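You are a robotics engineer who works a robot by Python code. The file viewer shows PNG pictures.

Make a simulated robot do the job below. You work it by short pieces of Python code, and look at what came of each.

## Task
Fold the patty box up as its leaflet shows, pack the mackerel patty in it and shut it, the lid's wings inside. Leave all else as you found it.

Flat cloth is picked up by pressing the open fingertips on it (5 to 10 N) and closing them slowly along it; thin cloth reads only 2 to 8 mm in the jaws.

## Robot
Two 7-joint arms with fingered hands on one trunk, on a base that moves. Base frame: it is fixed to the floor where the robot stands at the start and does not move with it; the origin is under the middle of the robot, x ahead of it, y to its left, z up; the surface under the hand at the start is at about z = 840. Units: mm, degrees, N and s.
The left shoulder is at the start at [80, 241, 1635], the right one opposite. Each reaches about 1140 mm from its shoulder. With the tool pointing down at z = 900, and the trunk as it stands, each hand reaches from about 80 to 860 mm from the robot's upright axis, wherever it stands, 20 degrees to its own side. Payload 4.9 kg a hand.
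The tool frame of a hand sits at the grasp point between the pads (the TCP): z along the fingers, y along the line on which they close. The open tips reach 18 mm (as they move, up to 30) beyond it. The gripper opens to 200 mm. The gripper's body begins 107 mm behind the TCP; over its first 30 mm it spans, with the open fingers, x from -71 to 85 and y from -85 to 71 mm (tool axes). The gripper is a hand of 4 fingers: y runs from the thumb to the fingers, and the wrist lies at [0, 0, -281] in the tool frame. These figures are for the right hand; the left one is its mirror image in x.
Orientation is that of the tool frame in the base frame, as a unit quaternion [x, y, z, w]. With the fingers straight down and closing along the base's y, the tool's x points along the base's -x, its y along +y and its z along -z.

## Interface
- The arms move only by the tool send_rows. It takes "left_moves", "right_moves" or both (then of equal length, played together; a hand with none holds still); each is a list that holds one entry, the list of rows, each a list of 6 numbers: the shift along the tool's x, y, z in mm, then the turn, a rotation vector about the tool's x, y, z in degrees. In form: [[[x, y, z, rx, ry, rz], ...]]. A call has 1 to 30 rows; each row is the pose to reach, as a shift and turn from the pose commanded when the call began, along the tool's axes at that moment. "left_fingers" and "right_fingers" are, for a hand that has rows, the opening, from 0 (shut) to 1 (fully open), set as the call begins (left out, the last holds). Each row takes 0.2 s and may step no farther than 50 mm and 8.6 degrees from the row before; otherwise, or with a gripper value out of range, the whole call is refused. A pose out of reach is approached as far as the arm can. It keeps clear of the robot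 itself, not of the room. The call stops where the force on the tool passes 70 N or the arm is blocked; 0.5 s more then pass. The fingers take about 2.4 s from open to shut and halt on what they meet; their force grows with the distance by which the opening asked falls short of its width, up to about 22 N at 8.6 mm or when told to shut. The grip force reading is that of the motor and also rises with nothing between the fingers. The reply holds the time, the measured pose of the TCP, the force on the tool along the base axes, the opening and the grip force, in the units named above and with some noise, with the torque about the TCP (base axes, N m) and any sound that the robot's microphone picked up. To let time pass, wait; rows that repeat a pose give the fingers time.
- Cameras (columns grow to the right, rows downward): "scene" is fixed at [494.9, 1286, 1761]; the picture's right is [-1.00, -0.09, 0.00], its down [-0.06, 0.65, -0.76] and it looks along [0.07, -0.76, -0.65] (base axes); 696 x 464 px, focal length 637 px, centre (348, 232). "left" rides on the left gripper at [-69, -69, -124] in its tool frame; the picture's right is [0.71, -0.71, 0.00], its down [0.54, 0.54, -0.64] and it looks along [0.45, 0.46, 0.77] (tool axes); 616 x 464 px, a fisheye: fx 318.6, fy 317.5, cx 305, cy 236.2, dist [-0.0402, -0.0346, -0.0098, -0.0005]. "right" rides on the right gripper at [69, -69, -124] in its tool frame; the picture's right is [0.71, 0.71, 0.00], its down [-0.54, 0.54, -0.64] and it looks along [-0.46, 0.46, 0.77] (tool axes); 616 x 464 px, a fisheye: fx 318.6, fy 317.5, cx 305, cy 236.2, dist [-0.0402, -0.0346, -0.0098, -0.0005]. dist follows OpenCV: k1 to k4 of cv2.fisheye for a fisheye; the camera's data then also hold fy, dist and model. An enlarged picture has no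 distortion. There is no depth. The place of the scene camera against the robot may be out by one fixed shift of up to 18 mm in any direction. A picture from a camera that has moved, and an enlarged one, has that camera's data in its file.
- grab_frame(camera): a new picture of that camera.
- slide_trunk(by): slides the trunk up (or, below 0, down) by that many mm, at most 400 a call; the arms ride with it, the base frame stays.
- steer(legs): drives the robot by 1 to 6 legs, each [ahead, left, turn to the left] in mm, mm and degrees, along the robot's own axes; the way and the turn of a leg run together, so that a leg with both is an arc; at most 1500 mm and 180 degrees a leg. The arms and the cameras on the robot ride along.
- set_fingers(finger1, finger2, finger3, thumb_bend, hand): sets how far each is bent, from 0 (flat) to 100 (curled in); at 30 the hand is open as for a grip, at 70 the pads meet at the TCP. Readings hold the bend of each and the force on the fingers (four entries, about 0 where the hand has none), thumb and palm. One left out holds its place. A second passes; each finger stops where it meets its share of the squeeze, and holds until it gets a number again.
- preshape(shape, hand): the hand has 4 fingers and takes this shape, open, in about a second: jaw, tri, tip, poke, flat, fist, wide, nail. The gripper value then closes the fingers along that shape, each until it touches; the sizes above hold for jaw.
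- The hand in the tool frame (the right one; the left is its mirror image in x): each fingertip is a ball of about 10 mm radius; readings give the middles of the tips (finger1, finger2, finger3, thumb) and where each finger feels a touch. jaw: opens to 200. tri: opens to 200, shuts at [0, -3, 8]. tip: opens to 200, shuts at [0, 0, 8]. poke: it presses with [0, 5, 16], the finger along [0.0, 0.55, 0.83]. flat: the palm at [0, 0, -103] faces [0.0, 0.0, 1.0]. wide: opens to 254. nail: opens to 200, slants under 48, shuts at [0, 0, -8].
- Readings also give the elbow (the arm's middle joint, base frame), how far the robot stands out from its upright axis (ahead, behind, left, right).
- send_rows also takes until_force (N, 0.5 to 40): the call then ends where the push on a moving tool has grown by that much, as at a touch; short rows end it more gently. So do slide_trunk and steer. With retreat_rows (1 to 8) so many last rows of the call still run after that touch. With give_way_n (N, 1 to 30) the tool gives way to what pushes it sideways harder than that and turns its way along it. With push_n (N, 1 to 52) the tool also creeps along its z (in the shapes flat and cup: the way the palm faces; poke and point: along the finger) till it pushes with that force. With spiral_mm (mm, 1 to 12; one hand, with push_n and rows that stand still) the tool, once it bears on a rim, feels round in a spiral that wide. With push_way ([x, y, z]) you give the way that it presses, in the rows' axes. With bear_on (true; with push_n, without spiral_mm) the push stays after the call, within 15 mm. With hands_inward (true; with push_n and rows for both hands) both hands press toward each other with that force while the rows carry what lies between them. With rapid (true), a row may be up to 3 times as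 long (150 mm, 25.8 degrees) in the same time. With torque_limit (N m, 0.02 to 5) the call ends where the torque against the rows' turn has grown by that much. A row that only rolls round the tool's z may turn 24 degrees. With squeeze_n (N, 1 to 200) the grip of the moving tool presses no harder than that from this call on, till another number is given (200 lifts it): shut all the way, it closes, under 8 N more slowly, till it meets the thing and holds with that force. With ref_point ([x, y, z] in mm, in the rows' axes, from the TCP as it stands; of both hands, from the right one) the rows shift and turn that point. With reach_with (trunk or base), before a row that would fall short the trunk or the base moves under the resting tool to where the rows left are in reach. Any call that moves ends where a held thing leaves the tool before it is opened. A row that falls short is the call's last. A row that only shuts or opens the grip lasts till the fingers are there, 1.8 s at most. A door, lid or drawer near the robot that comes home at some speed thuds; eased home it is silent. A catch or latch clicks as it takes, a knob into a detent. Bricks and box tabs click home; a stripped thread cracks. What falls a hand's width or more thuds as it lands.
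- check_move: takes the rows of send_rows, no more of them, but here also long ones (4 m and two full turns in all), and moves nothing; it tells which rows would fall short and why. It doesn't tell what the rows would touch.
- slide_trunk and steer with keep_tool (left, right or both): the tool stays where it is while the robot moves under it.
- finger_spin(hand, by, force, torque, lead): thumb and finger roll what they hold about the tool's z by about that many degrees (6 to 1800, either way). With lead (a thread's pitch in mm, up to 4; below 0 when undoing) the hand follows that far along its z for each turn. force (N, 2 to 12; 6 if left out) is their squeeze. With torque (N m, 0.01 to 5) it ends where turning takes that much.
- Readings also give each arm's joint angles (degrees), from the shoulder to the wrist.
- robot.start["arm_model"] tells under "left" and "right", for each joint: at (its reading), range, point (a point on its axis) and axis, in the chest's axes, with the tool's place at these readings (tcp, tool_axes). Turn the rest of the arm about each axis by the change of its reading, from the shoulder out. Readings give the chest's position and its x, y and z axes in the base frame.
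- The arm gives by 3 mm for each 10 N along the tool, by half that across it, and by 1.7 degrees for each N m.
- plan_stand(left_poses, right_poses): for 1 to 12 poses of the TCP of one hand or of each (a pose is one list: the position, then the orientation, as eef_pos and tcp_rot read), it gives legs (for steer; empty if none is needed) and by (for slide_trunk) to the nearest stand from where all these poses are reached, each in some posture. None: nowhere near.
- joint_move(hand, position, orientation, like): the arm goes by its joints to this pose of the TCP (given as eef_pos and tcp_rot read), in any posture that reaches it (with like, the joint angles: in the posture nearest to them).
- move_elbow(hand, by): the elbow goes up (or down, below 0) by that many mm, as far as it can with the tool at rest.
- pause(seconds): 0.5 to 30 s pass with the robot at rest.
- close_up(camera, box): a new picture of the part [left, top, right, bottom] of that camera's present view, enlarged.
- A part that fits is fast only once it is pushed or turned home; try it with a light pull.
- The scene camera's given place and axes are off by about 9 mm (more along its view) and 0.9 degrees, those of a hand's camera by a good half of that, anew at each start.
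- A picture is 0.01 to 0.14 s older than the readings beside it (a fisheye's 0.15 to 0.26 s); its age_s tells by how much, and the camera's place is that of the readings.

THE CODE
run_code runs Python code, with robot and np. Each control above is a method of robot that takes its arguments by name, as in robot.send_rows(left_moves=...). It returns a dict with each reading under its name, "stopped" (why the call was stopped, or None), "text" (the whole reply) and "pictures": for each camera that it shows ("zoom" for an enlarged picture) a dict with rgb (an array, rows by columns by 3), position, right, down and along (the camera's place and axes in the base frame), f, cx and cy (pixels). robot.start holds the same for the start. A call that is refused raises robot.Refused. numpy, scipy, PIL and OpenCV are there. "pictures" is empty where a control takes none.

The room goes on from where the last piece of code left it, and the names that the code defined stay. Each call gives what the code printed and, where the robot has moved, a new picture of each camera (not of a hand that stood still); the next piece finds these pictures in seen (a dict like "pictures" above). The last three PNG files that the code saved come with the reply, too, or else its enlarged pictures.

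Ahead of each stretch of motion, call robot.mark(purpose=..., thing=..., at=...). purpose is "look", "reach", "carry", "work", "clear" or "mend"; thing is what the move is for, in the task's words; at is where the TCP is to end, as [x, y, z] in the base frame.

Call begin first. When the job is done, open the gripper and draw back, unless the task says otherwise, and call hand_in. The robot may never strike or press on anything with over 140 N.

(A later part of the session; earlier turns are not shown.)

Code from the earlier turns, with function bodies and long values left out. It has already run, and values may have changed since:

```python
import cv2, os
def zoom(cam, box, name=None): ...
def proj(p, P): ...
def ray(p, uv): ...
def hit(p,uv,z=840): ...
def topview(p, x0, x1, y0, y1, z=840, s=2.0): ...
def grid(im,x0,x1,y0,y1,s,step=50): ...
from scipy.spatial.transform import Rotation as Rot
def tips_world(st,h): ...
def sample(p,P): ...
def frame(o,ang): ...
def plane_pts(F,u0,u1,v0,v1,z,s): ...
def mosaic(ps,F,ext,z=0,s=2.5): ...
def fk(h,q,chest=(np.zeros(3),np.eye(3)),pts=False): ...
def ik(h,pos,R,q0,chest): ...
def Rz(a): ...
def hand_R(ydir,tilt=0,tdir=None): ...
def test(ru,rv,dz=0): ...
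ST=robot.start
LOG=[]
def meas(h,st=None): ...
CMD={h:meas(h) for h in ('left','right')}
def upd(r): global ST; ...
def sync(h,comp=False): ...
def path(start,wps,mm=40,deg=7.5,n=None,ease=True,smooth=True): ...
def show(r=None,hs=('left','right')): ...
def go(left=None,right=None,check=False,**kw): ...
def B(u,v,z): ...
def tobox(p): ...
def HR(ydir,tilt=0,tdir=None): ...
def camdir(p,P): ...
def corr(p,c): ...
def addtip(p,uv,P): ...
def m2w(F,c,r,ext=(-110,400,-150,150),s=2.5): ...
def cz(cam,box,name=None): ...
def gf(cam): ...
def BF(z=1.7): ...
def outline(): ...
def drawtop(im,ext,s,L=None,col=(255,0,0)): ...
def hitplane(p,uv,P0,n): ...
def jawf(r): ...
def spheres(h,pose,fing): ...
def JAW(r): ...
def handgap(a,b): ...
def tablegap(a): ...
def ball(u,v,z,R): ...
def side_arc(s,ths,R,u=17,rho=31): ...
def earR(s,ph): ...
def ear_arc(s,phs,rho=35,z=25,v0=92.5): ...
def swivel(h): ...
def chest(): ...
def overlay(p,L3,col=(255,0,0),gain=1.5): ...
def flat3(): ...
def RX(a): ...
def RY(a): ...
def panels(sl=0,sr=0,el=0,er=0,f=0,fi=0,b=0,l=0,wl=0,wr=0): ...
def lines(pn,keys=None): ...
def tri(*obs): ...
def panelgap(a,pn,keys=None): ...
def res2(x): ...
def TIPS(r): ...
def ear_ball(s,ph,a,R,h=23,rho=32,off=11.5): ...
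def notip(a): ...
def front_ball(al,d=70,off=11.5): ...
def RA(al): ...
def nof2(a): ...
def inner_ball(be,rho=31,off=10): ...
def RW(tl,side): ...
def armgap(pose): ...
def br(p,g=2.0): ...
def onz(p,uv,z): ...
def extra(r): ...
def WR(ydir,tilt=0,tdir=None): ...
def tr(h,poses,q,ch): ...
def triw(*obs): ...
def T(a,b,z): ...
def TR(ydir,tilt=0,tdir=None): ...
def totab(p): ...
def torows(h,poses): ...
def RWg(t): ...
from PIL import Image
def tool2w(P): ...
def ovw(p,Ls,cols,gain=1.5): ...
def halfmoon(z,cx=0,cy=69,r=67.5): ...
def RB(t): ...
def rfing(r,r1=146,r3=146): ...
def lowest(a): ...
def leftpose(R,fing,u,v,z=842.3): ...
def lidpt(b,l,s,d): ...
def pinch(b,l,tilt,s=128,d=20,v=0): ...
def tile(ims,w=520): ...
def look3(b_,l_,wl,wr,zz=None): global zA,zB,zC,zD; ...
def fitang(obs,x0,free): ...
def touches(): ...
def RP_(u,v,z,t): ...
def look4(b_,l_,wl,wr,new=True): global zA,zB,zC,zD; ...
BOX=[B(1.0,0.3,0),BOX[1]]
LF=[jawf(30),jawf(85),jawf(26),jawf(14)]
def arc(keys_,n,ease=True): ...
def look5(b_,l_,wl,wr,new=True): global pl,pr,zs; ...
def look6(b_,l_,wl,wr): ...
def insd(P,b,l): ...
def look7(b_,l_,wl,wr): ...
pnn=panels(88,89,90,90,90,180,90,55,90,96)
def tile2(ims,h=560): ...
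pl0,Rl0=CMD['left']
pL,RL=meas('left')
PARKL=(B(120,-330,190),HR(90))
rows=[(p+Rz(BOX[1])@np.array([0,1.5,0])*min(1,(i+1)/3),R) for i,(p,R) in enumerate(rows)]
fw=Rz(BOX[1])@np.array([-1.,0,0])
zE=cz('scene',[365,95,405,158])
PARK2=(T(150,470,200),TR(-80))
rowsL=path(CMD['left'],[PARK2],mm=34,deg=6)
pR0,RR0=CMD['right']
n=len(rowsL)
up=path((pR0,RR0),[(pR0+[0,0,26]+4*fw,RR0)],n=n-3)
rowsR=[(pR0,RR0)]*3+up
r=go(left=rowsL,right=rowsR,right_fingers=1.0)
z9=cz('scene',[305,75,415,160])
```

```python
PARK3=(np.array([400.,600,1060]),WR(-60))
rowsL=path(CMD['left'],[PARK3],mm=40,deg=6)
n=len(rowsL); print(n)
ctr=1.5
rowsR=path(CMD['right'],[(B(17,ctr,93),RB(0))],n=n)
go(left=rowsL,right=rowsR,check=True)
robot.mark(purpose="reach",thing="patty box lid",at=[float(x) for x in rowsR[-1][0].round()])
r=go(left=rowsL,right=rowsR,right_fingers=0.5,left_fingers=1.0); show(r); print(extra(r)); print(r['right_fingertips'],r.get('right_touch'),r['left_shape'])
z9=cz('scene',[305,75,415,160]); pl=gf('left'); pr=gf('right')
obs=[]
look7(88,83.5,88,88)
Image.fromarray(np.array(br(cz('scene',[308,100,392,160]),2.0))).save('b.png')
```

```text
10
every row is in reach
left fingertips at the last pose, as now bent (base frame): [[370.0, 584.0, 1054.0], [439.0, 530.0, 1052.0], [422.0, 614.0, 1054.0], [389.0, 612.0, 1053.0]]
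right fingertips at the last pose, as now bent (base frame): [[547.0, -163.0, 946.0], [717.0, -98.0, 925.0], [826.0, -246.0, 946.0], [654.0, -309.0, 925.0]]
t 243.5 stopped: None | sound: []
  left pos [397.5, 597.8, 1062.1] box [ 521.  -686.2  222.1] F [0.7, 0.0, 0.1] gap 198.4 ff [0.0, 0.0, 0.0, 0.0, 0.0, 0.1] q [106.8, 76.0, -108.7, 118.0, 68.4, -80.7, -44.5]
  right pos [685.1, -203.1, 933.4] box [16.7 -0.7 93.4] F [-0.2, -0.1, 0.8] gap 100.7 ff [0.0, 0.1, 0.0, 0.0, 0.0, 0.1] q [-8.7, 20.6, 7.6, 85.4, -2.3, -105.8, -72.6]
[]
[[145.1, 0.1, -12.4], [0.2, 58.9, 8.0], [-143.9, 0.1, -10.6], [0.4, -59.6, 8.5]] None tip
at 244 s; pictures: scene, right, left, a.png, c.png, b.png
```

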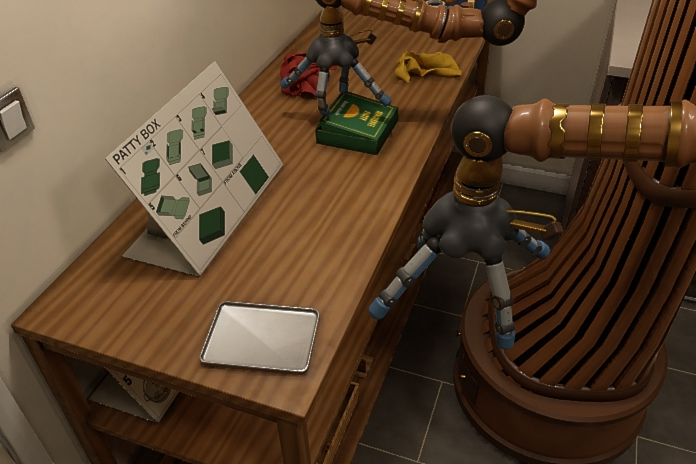

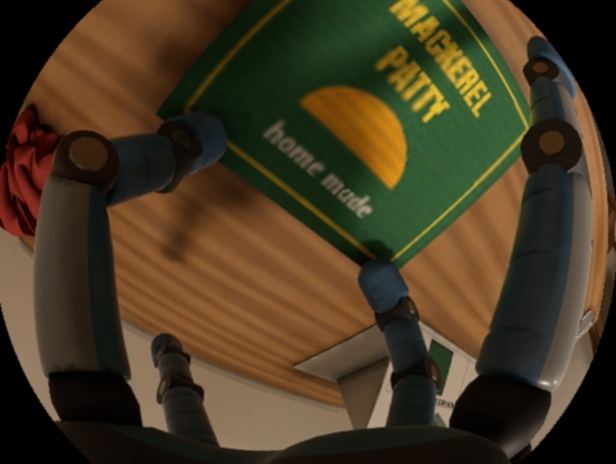

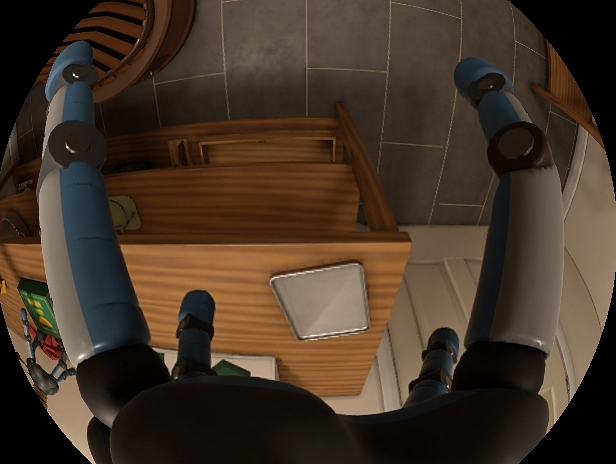

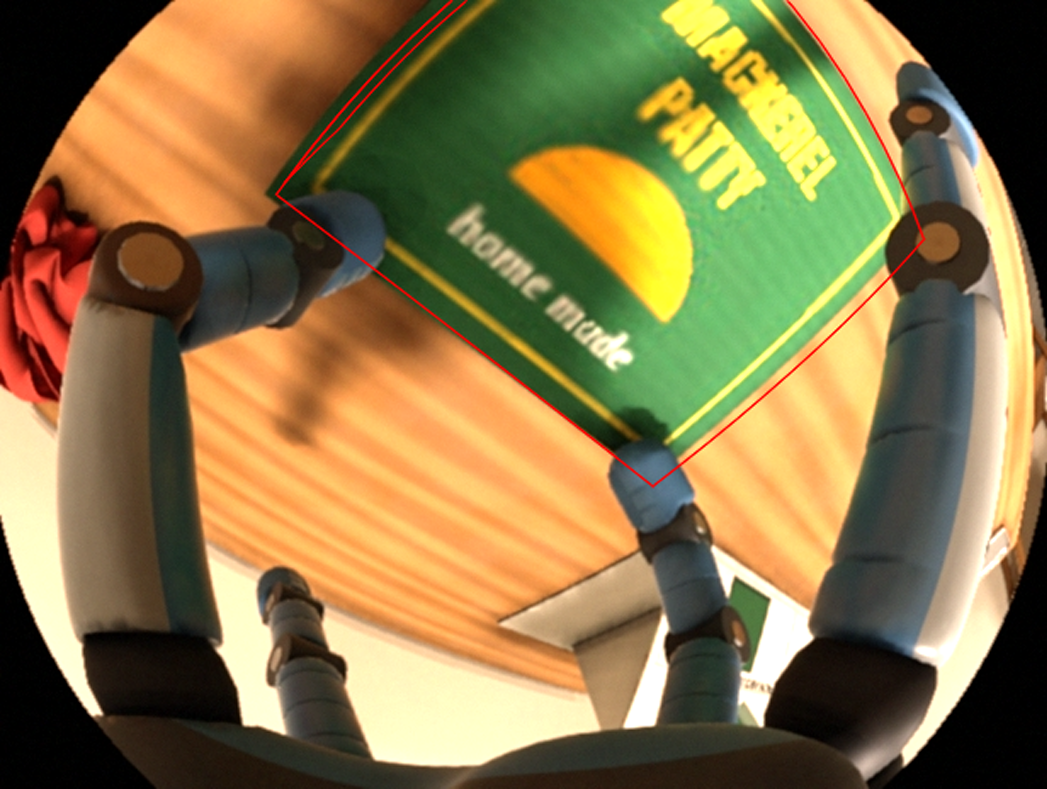

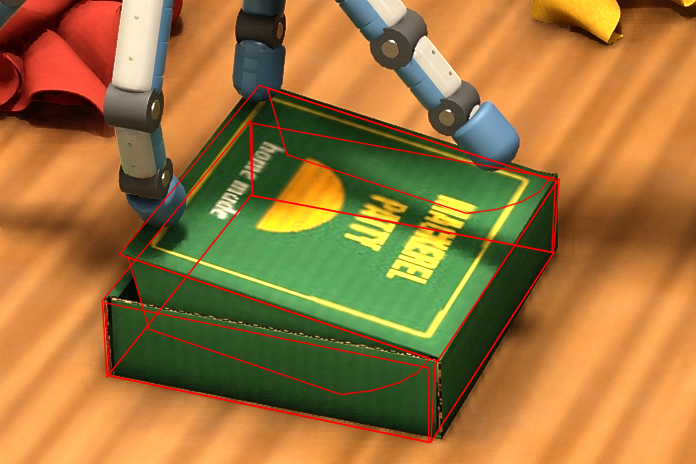

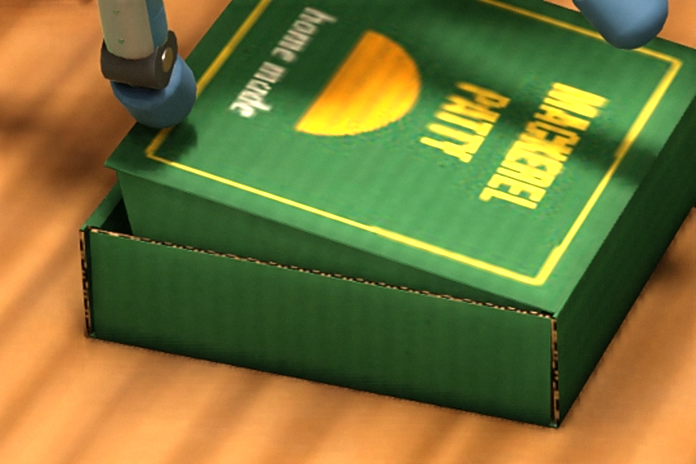

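```python
pR0,RR0=CMD['right']; dz=meas('right')[0][2]-pR0[2]; print(dz,ST['left_elbow'])
tgt=(B(16,ctr+1,64.8-dz),RB(0))
robot.mark(purpose="work",thing="patty box lid",at=[float(x) for x in tgt[0].round()])
r=go(right=path(CMD['right'],[tgt],n=9),until_force=6); show(r,('right',)); print(extra(r)); print(r['right_fingertips'],r.get('right_touch'))
pR,RR=meas('right'); print([tobox(pR+RR@np.array(t)).round(1) for t in (r.get('right_touch') or []) if t])
Image.fromarray(np.array(br(cz('scene',[305,85,405,160]),2.0))).save('a.png')
Image.fromarray(np.array(br(cz('right',[90,90,420,370]),2.2))).save('b.png')
Image.fromarray(np.array(br(cz('scene',[310,105,350,150]),2.2))).save('c.png')
```

```text
0.39999999999997726 [-8.4, 667.3, 1425.7]
t 245.8 stopped: None | sound: []
  right pos [686.0, -204.5, 906.4] box [15.5  0.4 66.4] F [0.5, 1.1, 1.7] gap 100.0 ff [0.0, 1.1, 0.0, 0.0, 0.0, 0.0] q [-8.5, 20.0, 7.5, 82.4, -2.1, -102.2, -72.7]
[]
[[145.1, 0.1, -12.4], [-0.3, 61.1, 8.1], [-143.9, 0.1, -10.6], [0.4, -59.6, 8.5]] [None, [-6.1, 61.6, 19.5], None, None]
[array([  9.7, -61.4,  47.2])]
at 246 s; pictures: scene, right, a.png, b.png, c.png
```

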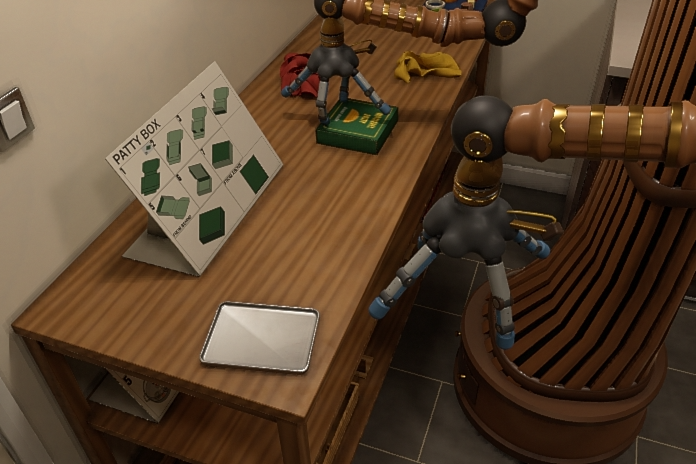

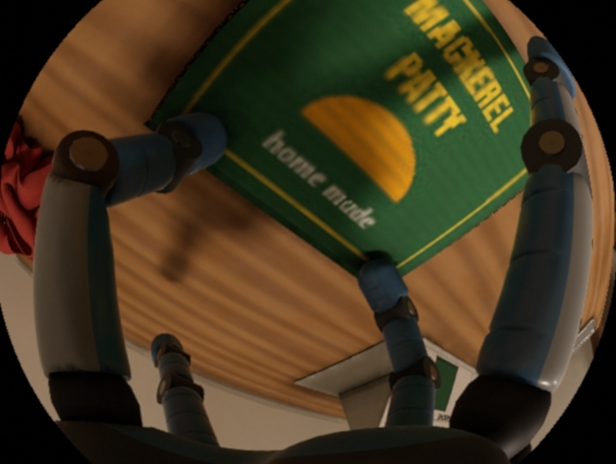

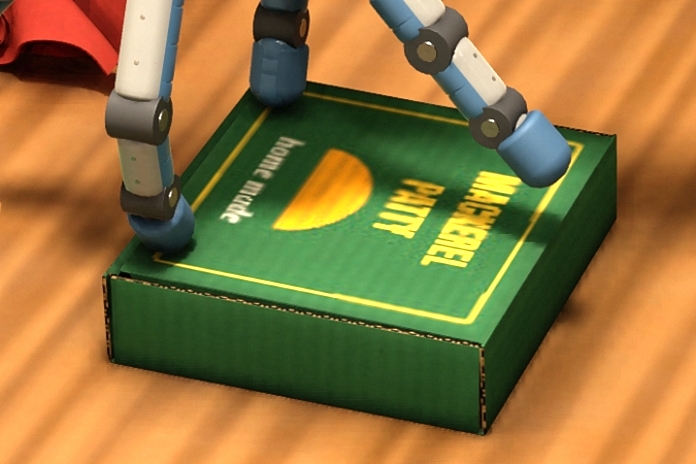

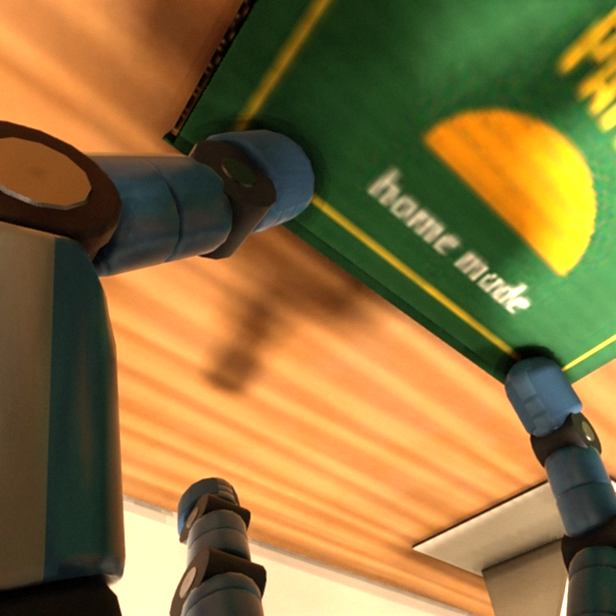

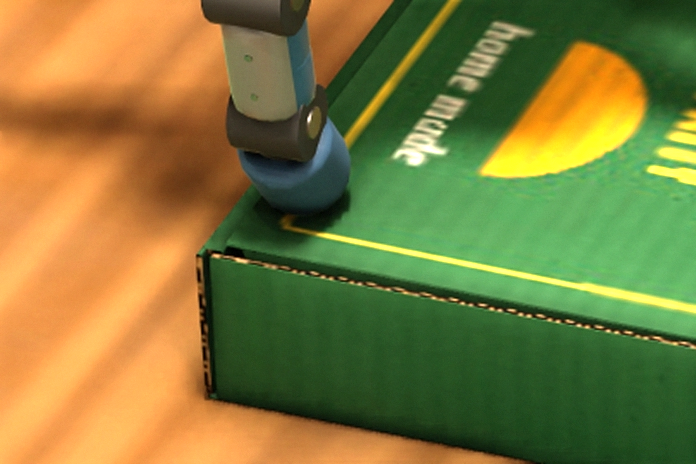

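```python
pR0,RR0=CMD['right']
r=go(right=[(pR0-[0,0,z],RR0) for z in (1.0,2.0,2.8)],until_force=5); show(r,('right',)); print(extra(r)); print(r['right_fingertips'],r.get('right_touch'))
pR,RR=meas('right'); print([tobox(pR+RR@np.array(t)).round(1) for t in (r.get('right_touch') or []) if t])
Image.fromarray(np.array(br(cz('scene',[305,85,405,160]),2.0))).save('a.png')
Image.fromarray(np.array(br(cz('right',[130,90,400,300]),2.4))).save('b.png')
Image.fromarray(np.array(br(cz('scene',[310,105,350,150]),2.2))).save('c.png')
```

```text
t 246.8 stopped: None | sound: []
  right pos [685.7, -205.1, 902.9] box [15.6  1.  62.9] F [0.7, 0.8, 0.8] gap 99.9 ff [0.0, 0.7, 0.1, 0.0, 0.0, 0.1] q [-8.5, 20.0, 7.5, 81.9, -2.1, -101.8, -72.6]
[]
[[145.1, 0.1, -12.4], [0.6, 60.3, 8.1], [-143.9, 0.1, -10.6], [0.4, -59.6, 8.5]] [None, [0.4, 60.6, 20.1], None, None]
[array([ 16.4, -59.7,  43.1])]
at 247 s; pictures: scene, right, a.png, b.png, c.png
```

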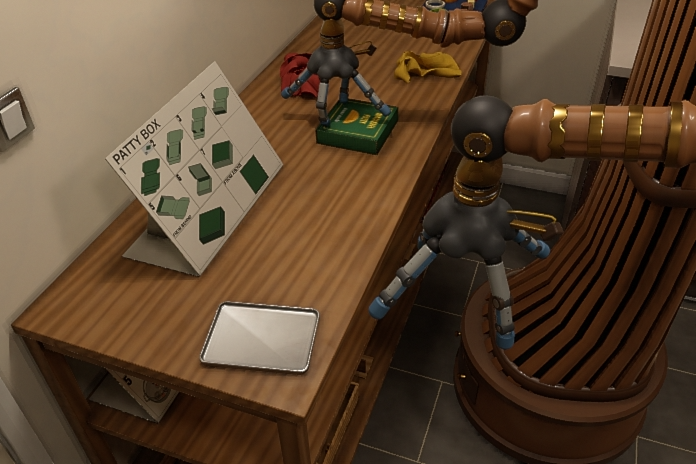

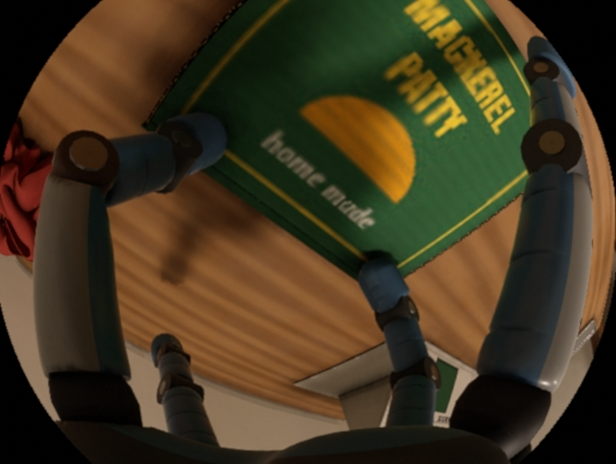

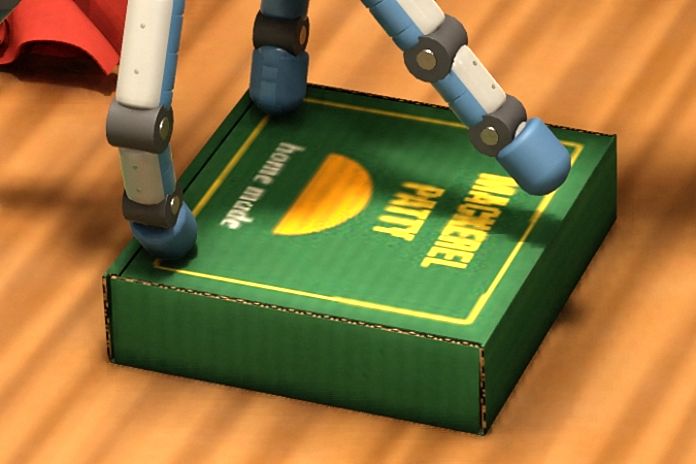

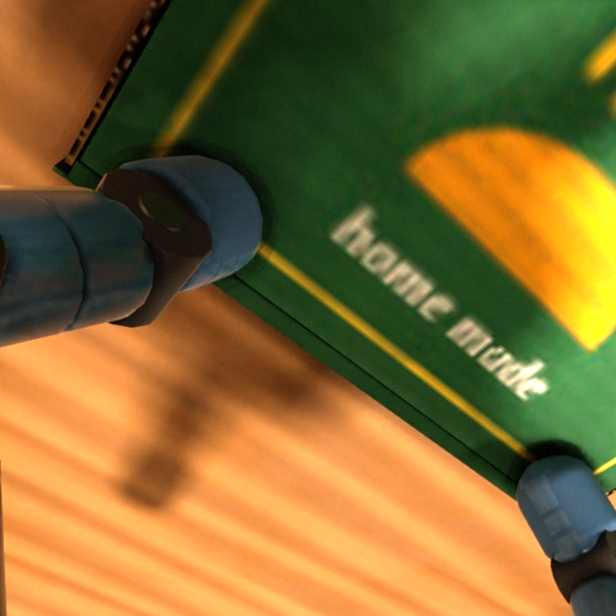

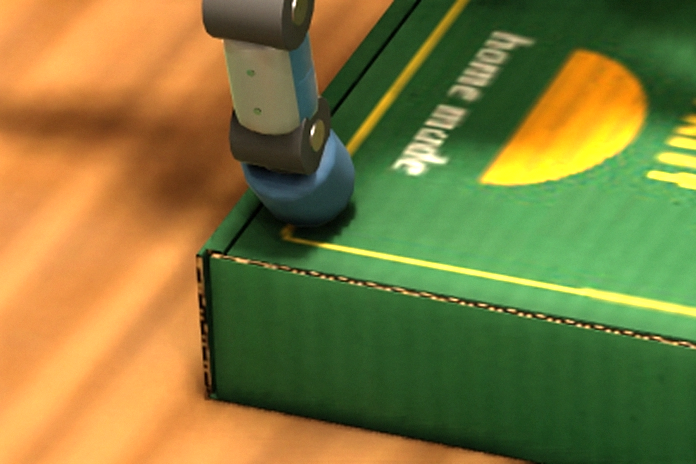

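```python
pR0,RR0=CMD['right']
PARKR=(np.array([520.,-400,1080]),RB(12))
rowsR=[(pR0+[0,0,6],RR0)]+path((pR0+[0,0,6],RR0),[(pR0+[-3,-3,50],RR0),PARKR],mm=36,deg=6)
go(right=rowsR,check=True)
robot.mark(purpose="clear",thing="patty box",at=[float(x) for x in PARKR[0]])
r=go(right=rowsR[:3]); show(r,('right',))
sync('right') if r['stopped'] else None
r=go(right=rowsR[3:],right_fingers=1.0); show(r); print(extra(r))
f1=cz('scene',[305,85,405,160])
r=upd(robot.pause(seconds=8))
f2=cz('scene',[305,85,405,160])
print(np.abs(cv2.blur(f1['rgb'].astype(float),(5,5))-cv2.blur(f2['rgb'].astype(float),(5,5))).max())
Image.fromarray(tile2([np.array(br(f1,2.0)),np.array(br(f2,2.0))],520)).save('a.png')
pr=gf('right'); Image.fromarray(cv2.resize(overlay(pr,lines(panels(88,89,90,90,90,180,90,90,88,88),['lid']),gain=2.0),None,fx=1.7,fy=1.7,interpolation=cv2.INTER_CUBIC)).save('b.png')
print(proj(pr,np.array([B(0,93,0),B(0,-93,45),B(166,93,0),B(166,-93,45)])))
```

```text
every row is in reach
right fingertips at the last pose, as now bent (base frame): [[384.0, -358.0, 1063.0], [541.0, -342.0, 1073.0], [655.0, -439.0, 1120.0], [506.0, -457.0, 1072.0]]
t 248.0 stopped: None | sound: []
  right pos [682.0, -209.0, 953.2] box [ 18.    5.8 113.2] F [0.1, -0.6, -0.3] gap 99.9 ff [0.1, 0.0, 0.0, 0.1, 0.0, 0.1] q [-8.1, 20.6, 7.1, 88.4, -2.2, -108.8, -72.9]
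t 251.8 stopped: None | sound: []
  left pos [397.9, 597.7, 1062.1] box [ 520.6 -686.2  222.1] F [0.8, -0.5, -0.5] gap 198.4 ff [0.1, 0.0, 0.1, 0.0, 0.1, 0.0] q [106.5, 76.4, -108.9, 117.9, 68.7, -80.2, -44.4]
  right pos [522.1, -401.0, 1078.5] box [116.5 235.5 238.5] F [0.0, -0.1, -0.3] gap 199.2 ff [0.0, 0.0, 0.1, 0.0, 0.1, 0.0] q [-51.5, 30.0, 88.5, 127.5, -27.7, -113.9, -127.6]
[]
2.1199999999999974
[[343.81678016 196.44691071]
 [414.54819335 282.74767057]
 [443.90882757 135.4007979 ]
 [503.88376486 243.11778952]]
at 260 s; pictures: scene, right, a.png, b.png
```

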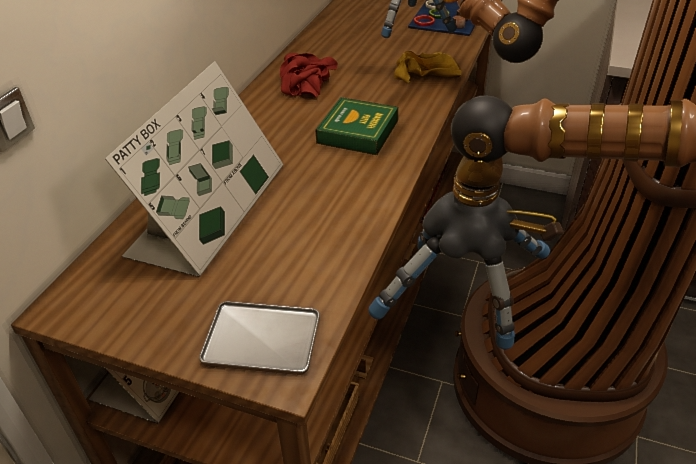

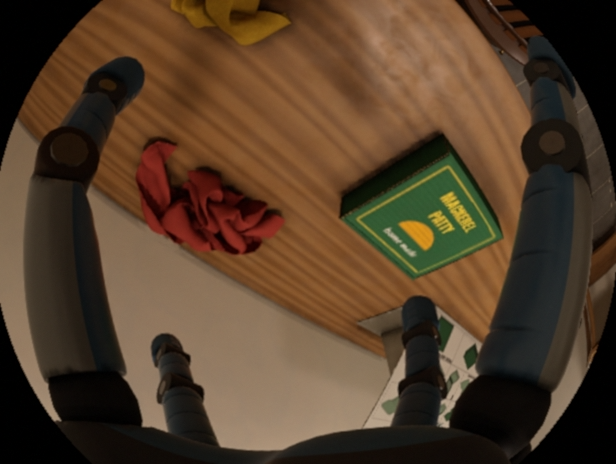

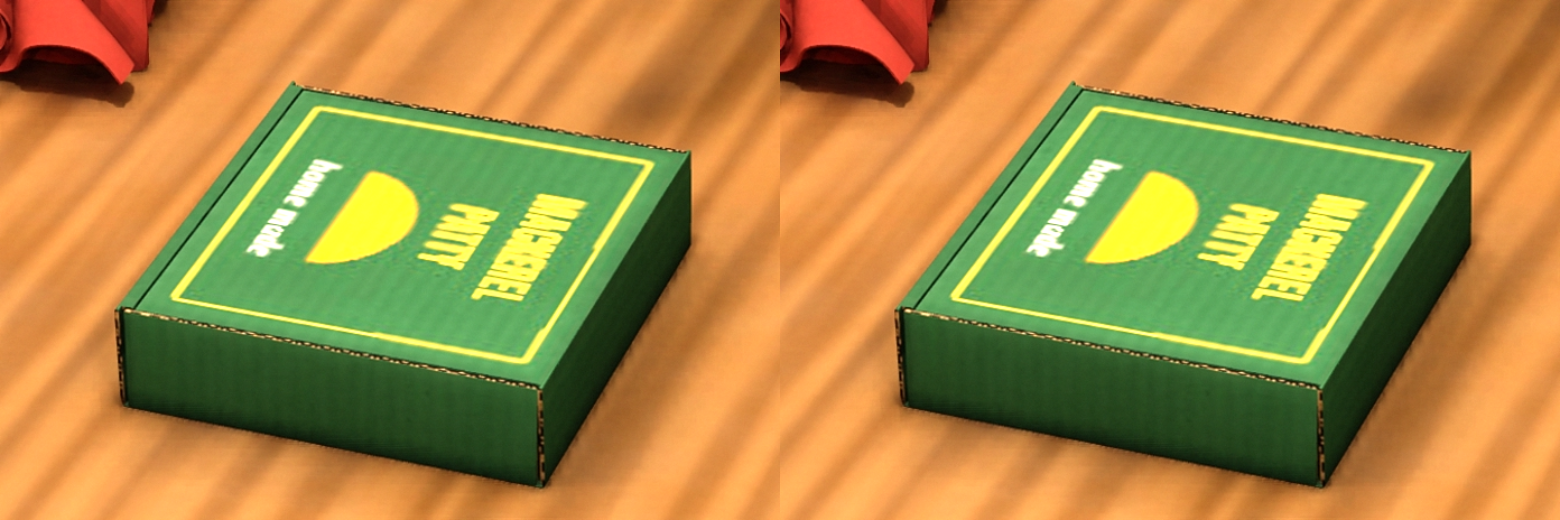

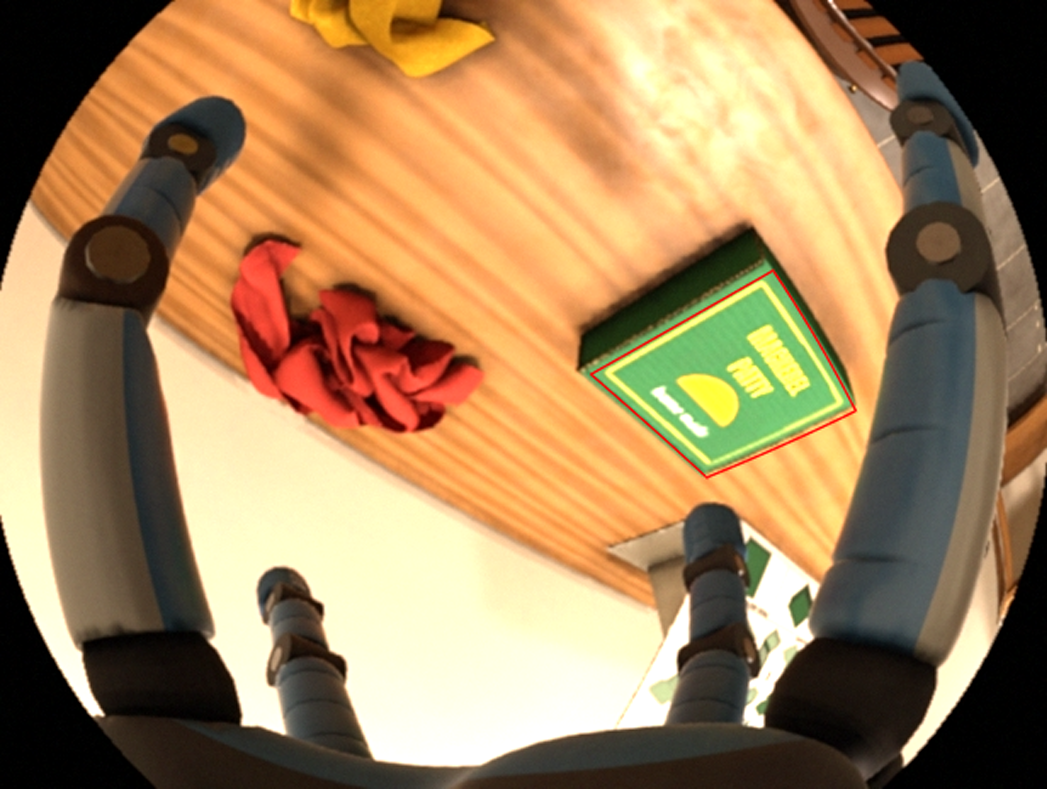

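```python
Image.fromarray(np.array(br(cz('right',[330,120,510,290]),2.6))).save('a.png')
s0=robot.start['pictures']['scene']['rgb']; s1=robot.grab_frame(camera='scene')['pictures']['scene']['rgb']
Image.fromarray(np.hstack([s0,s1])).save('b.png')
print([ (l['time'],l['heard']) for l in LOG if 'heard' in l])
```

```text
[(132.4, 'click, click')]
at 260 s; pictures: a.png, b.png
```

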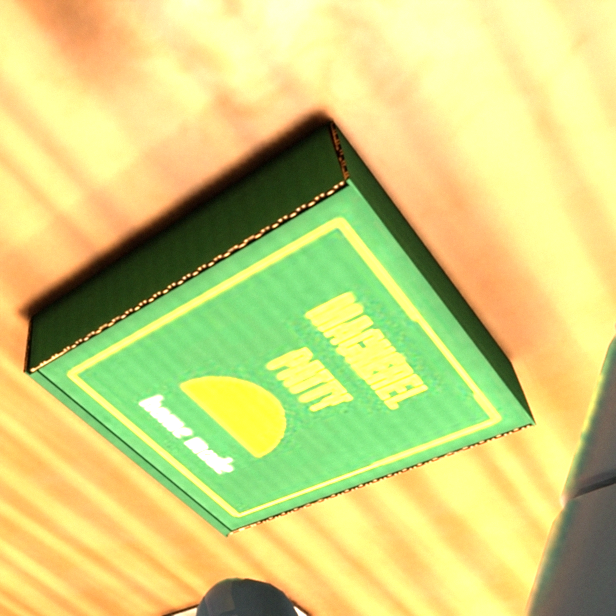

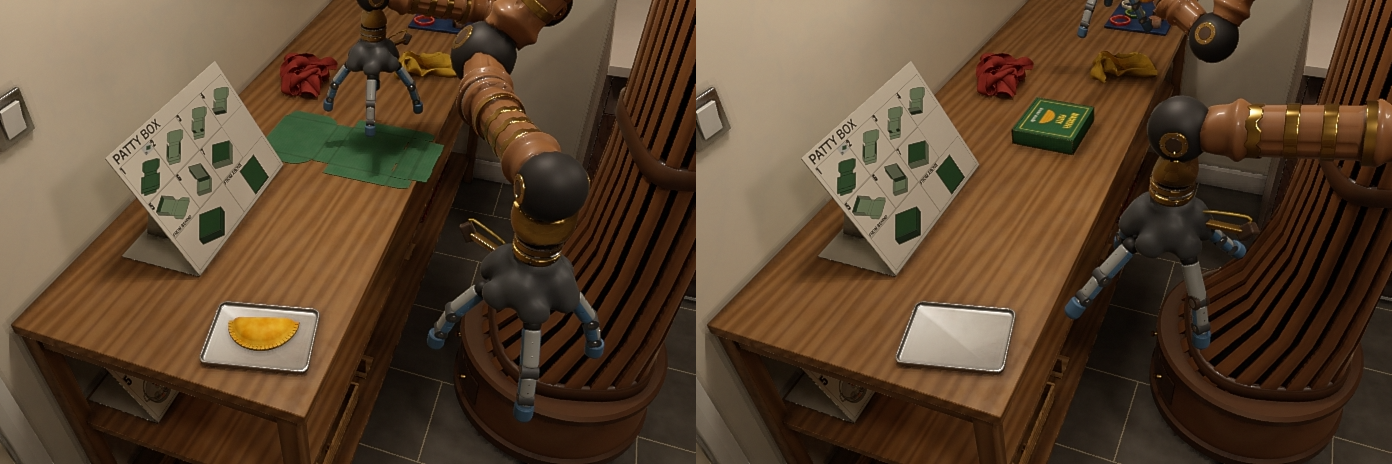

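Request:
hand_in()

```text
Handed in.
```

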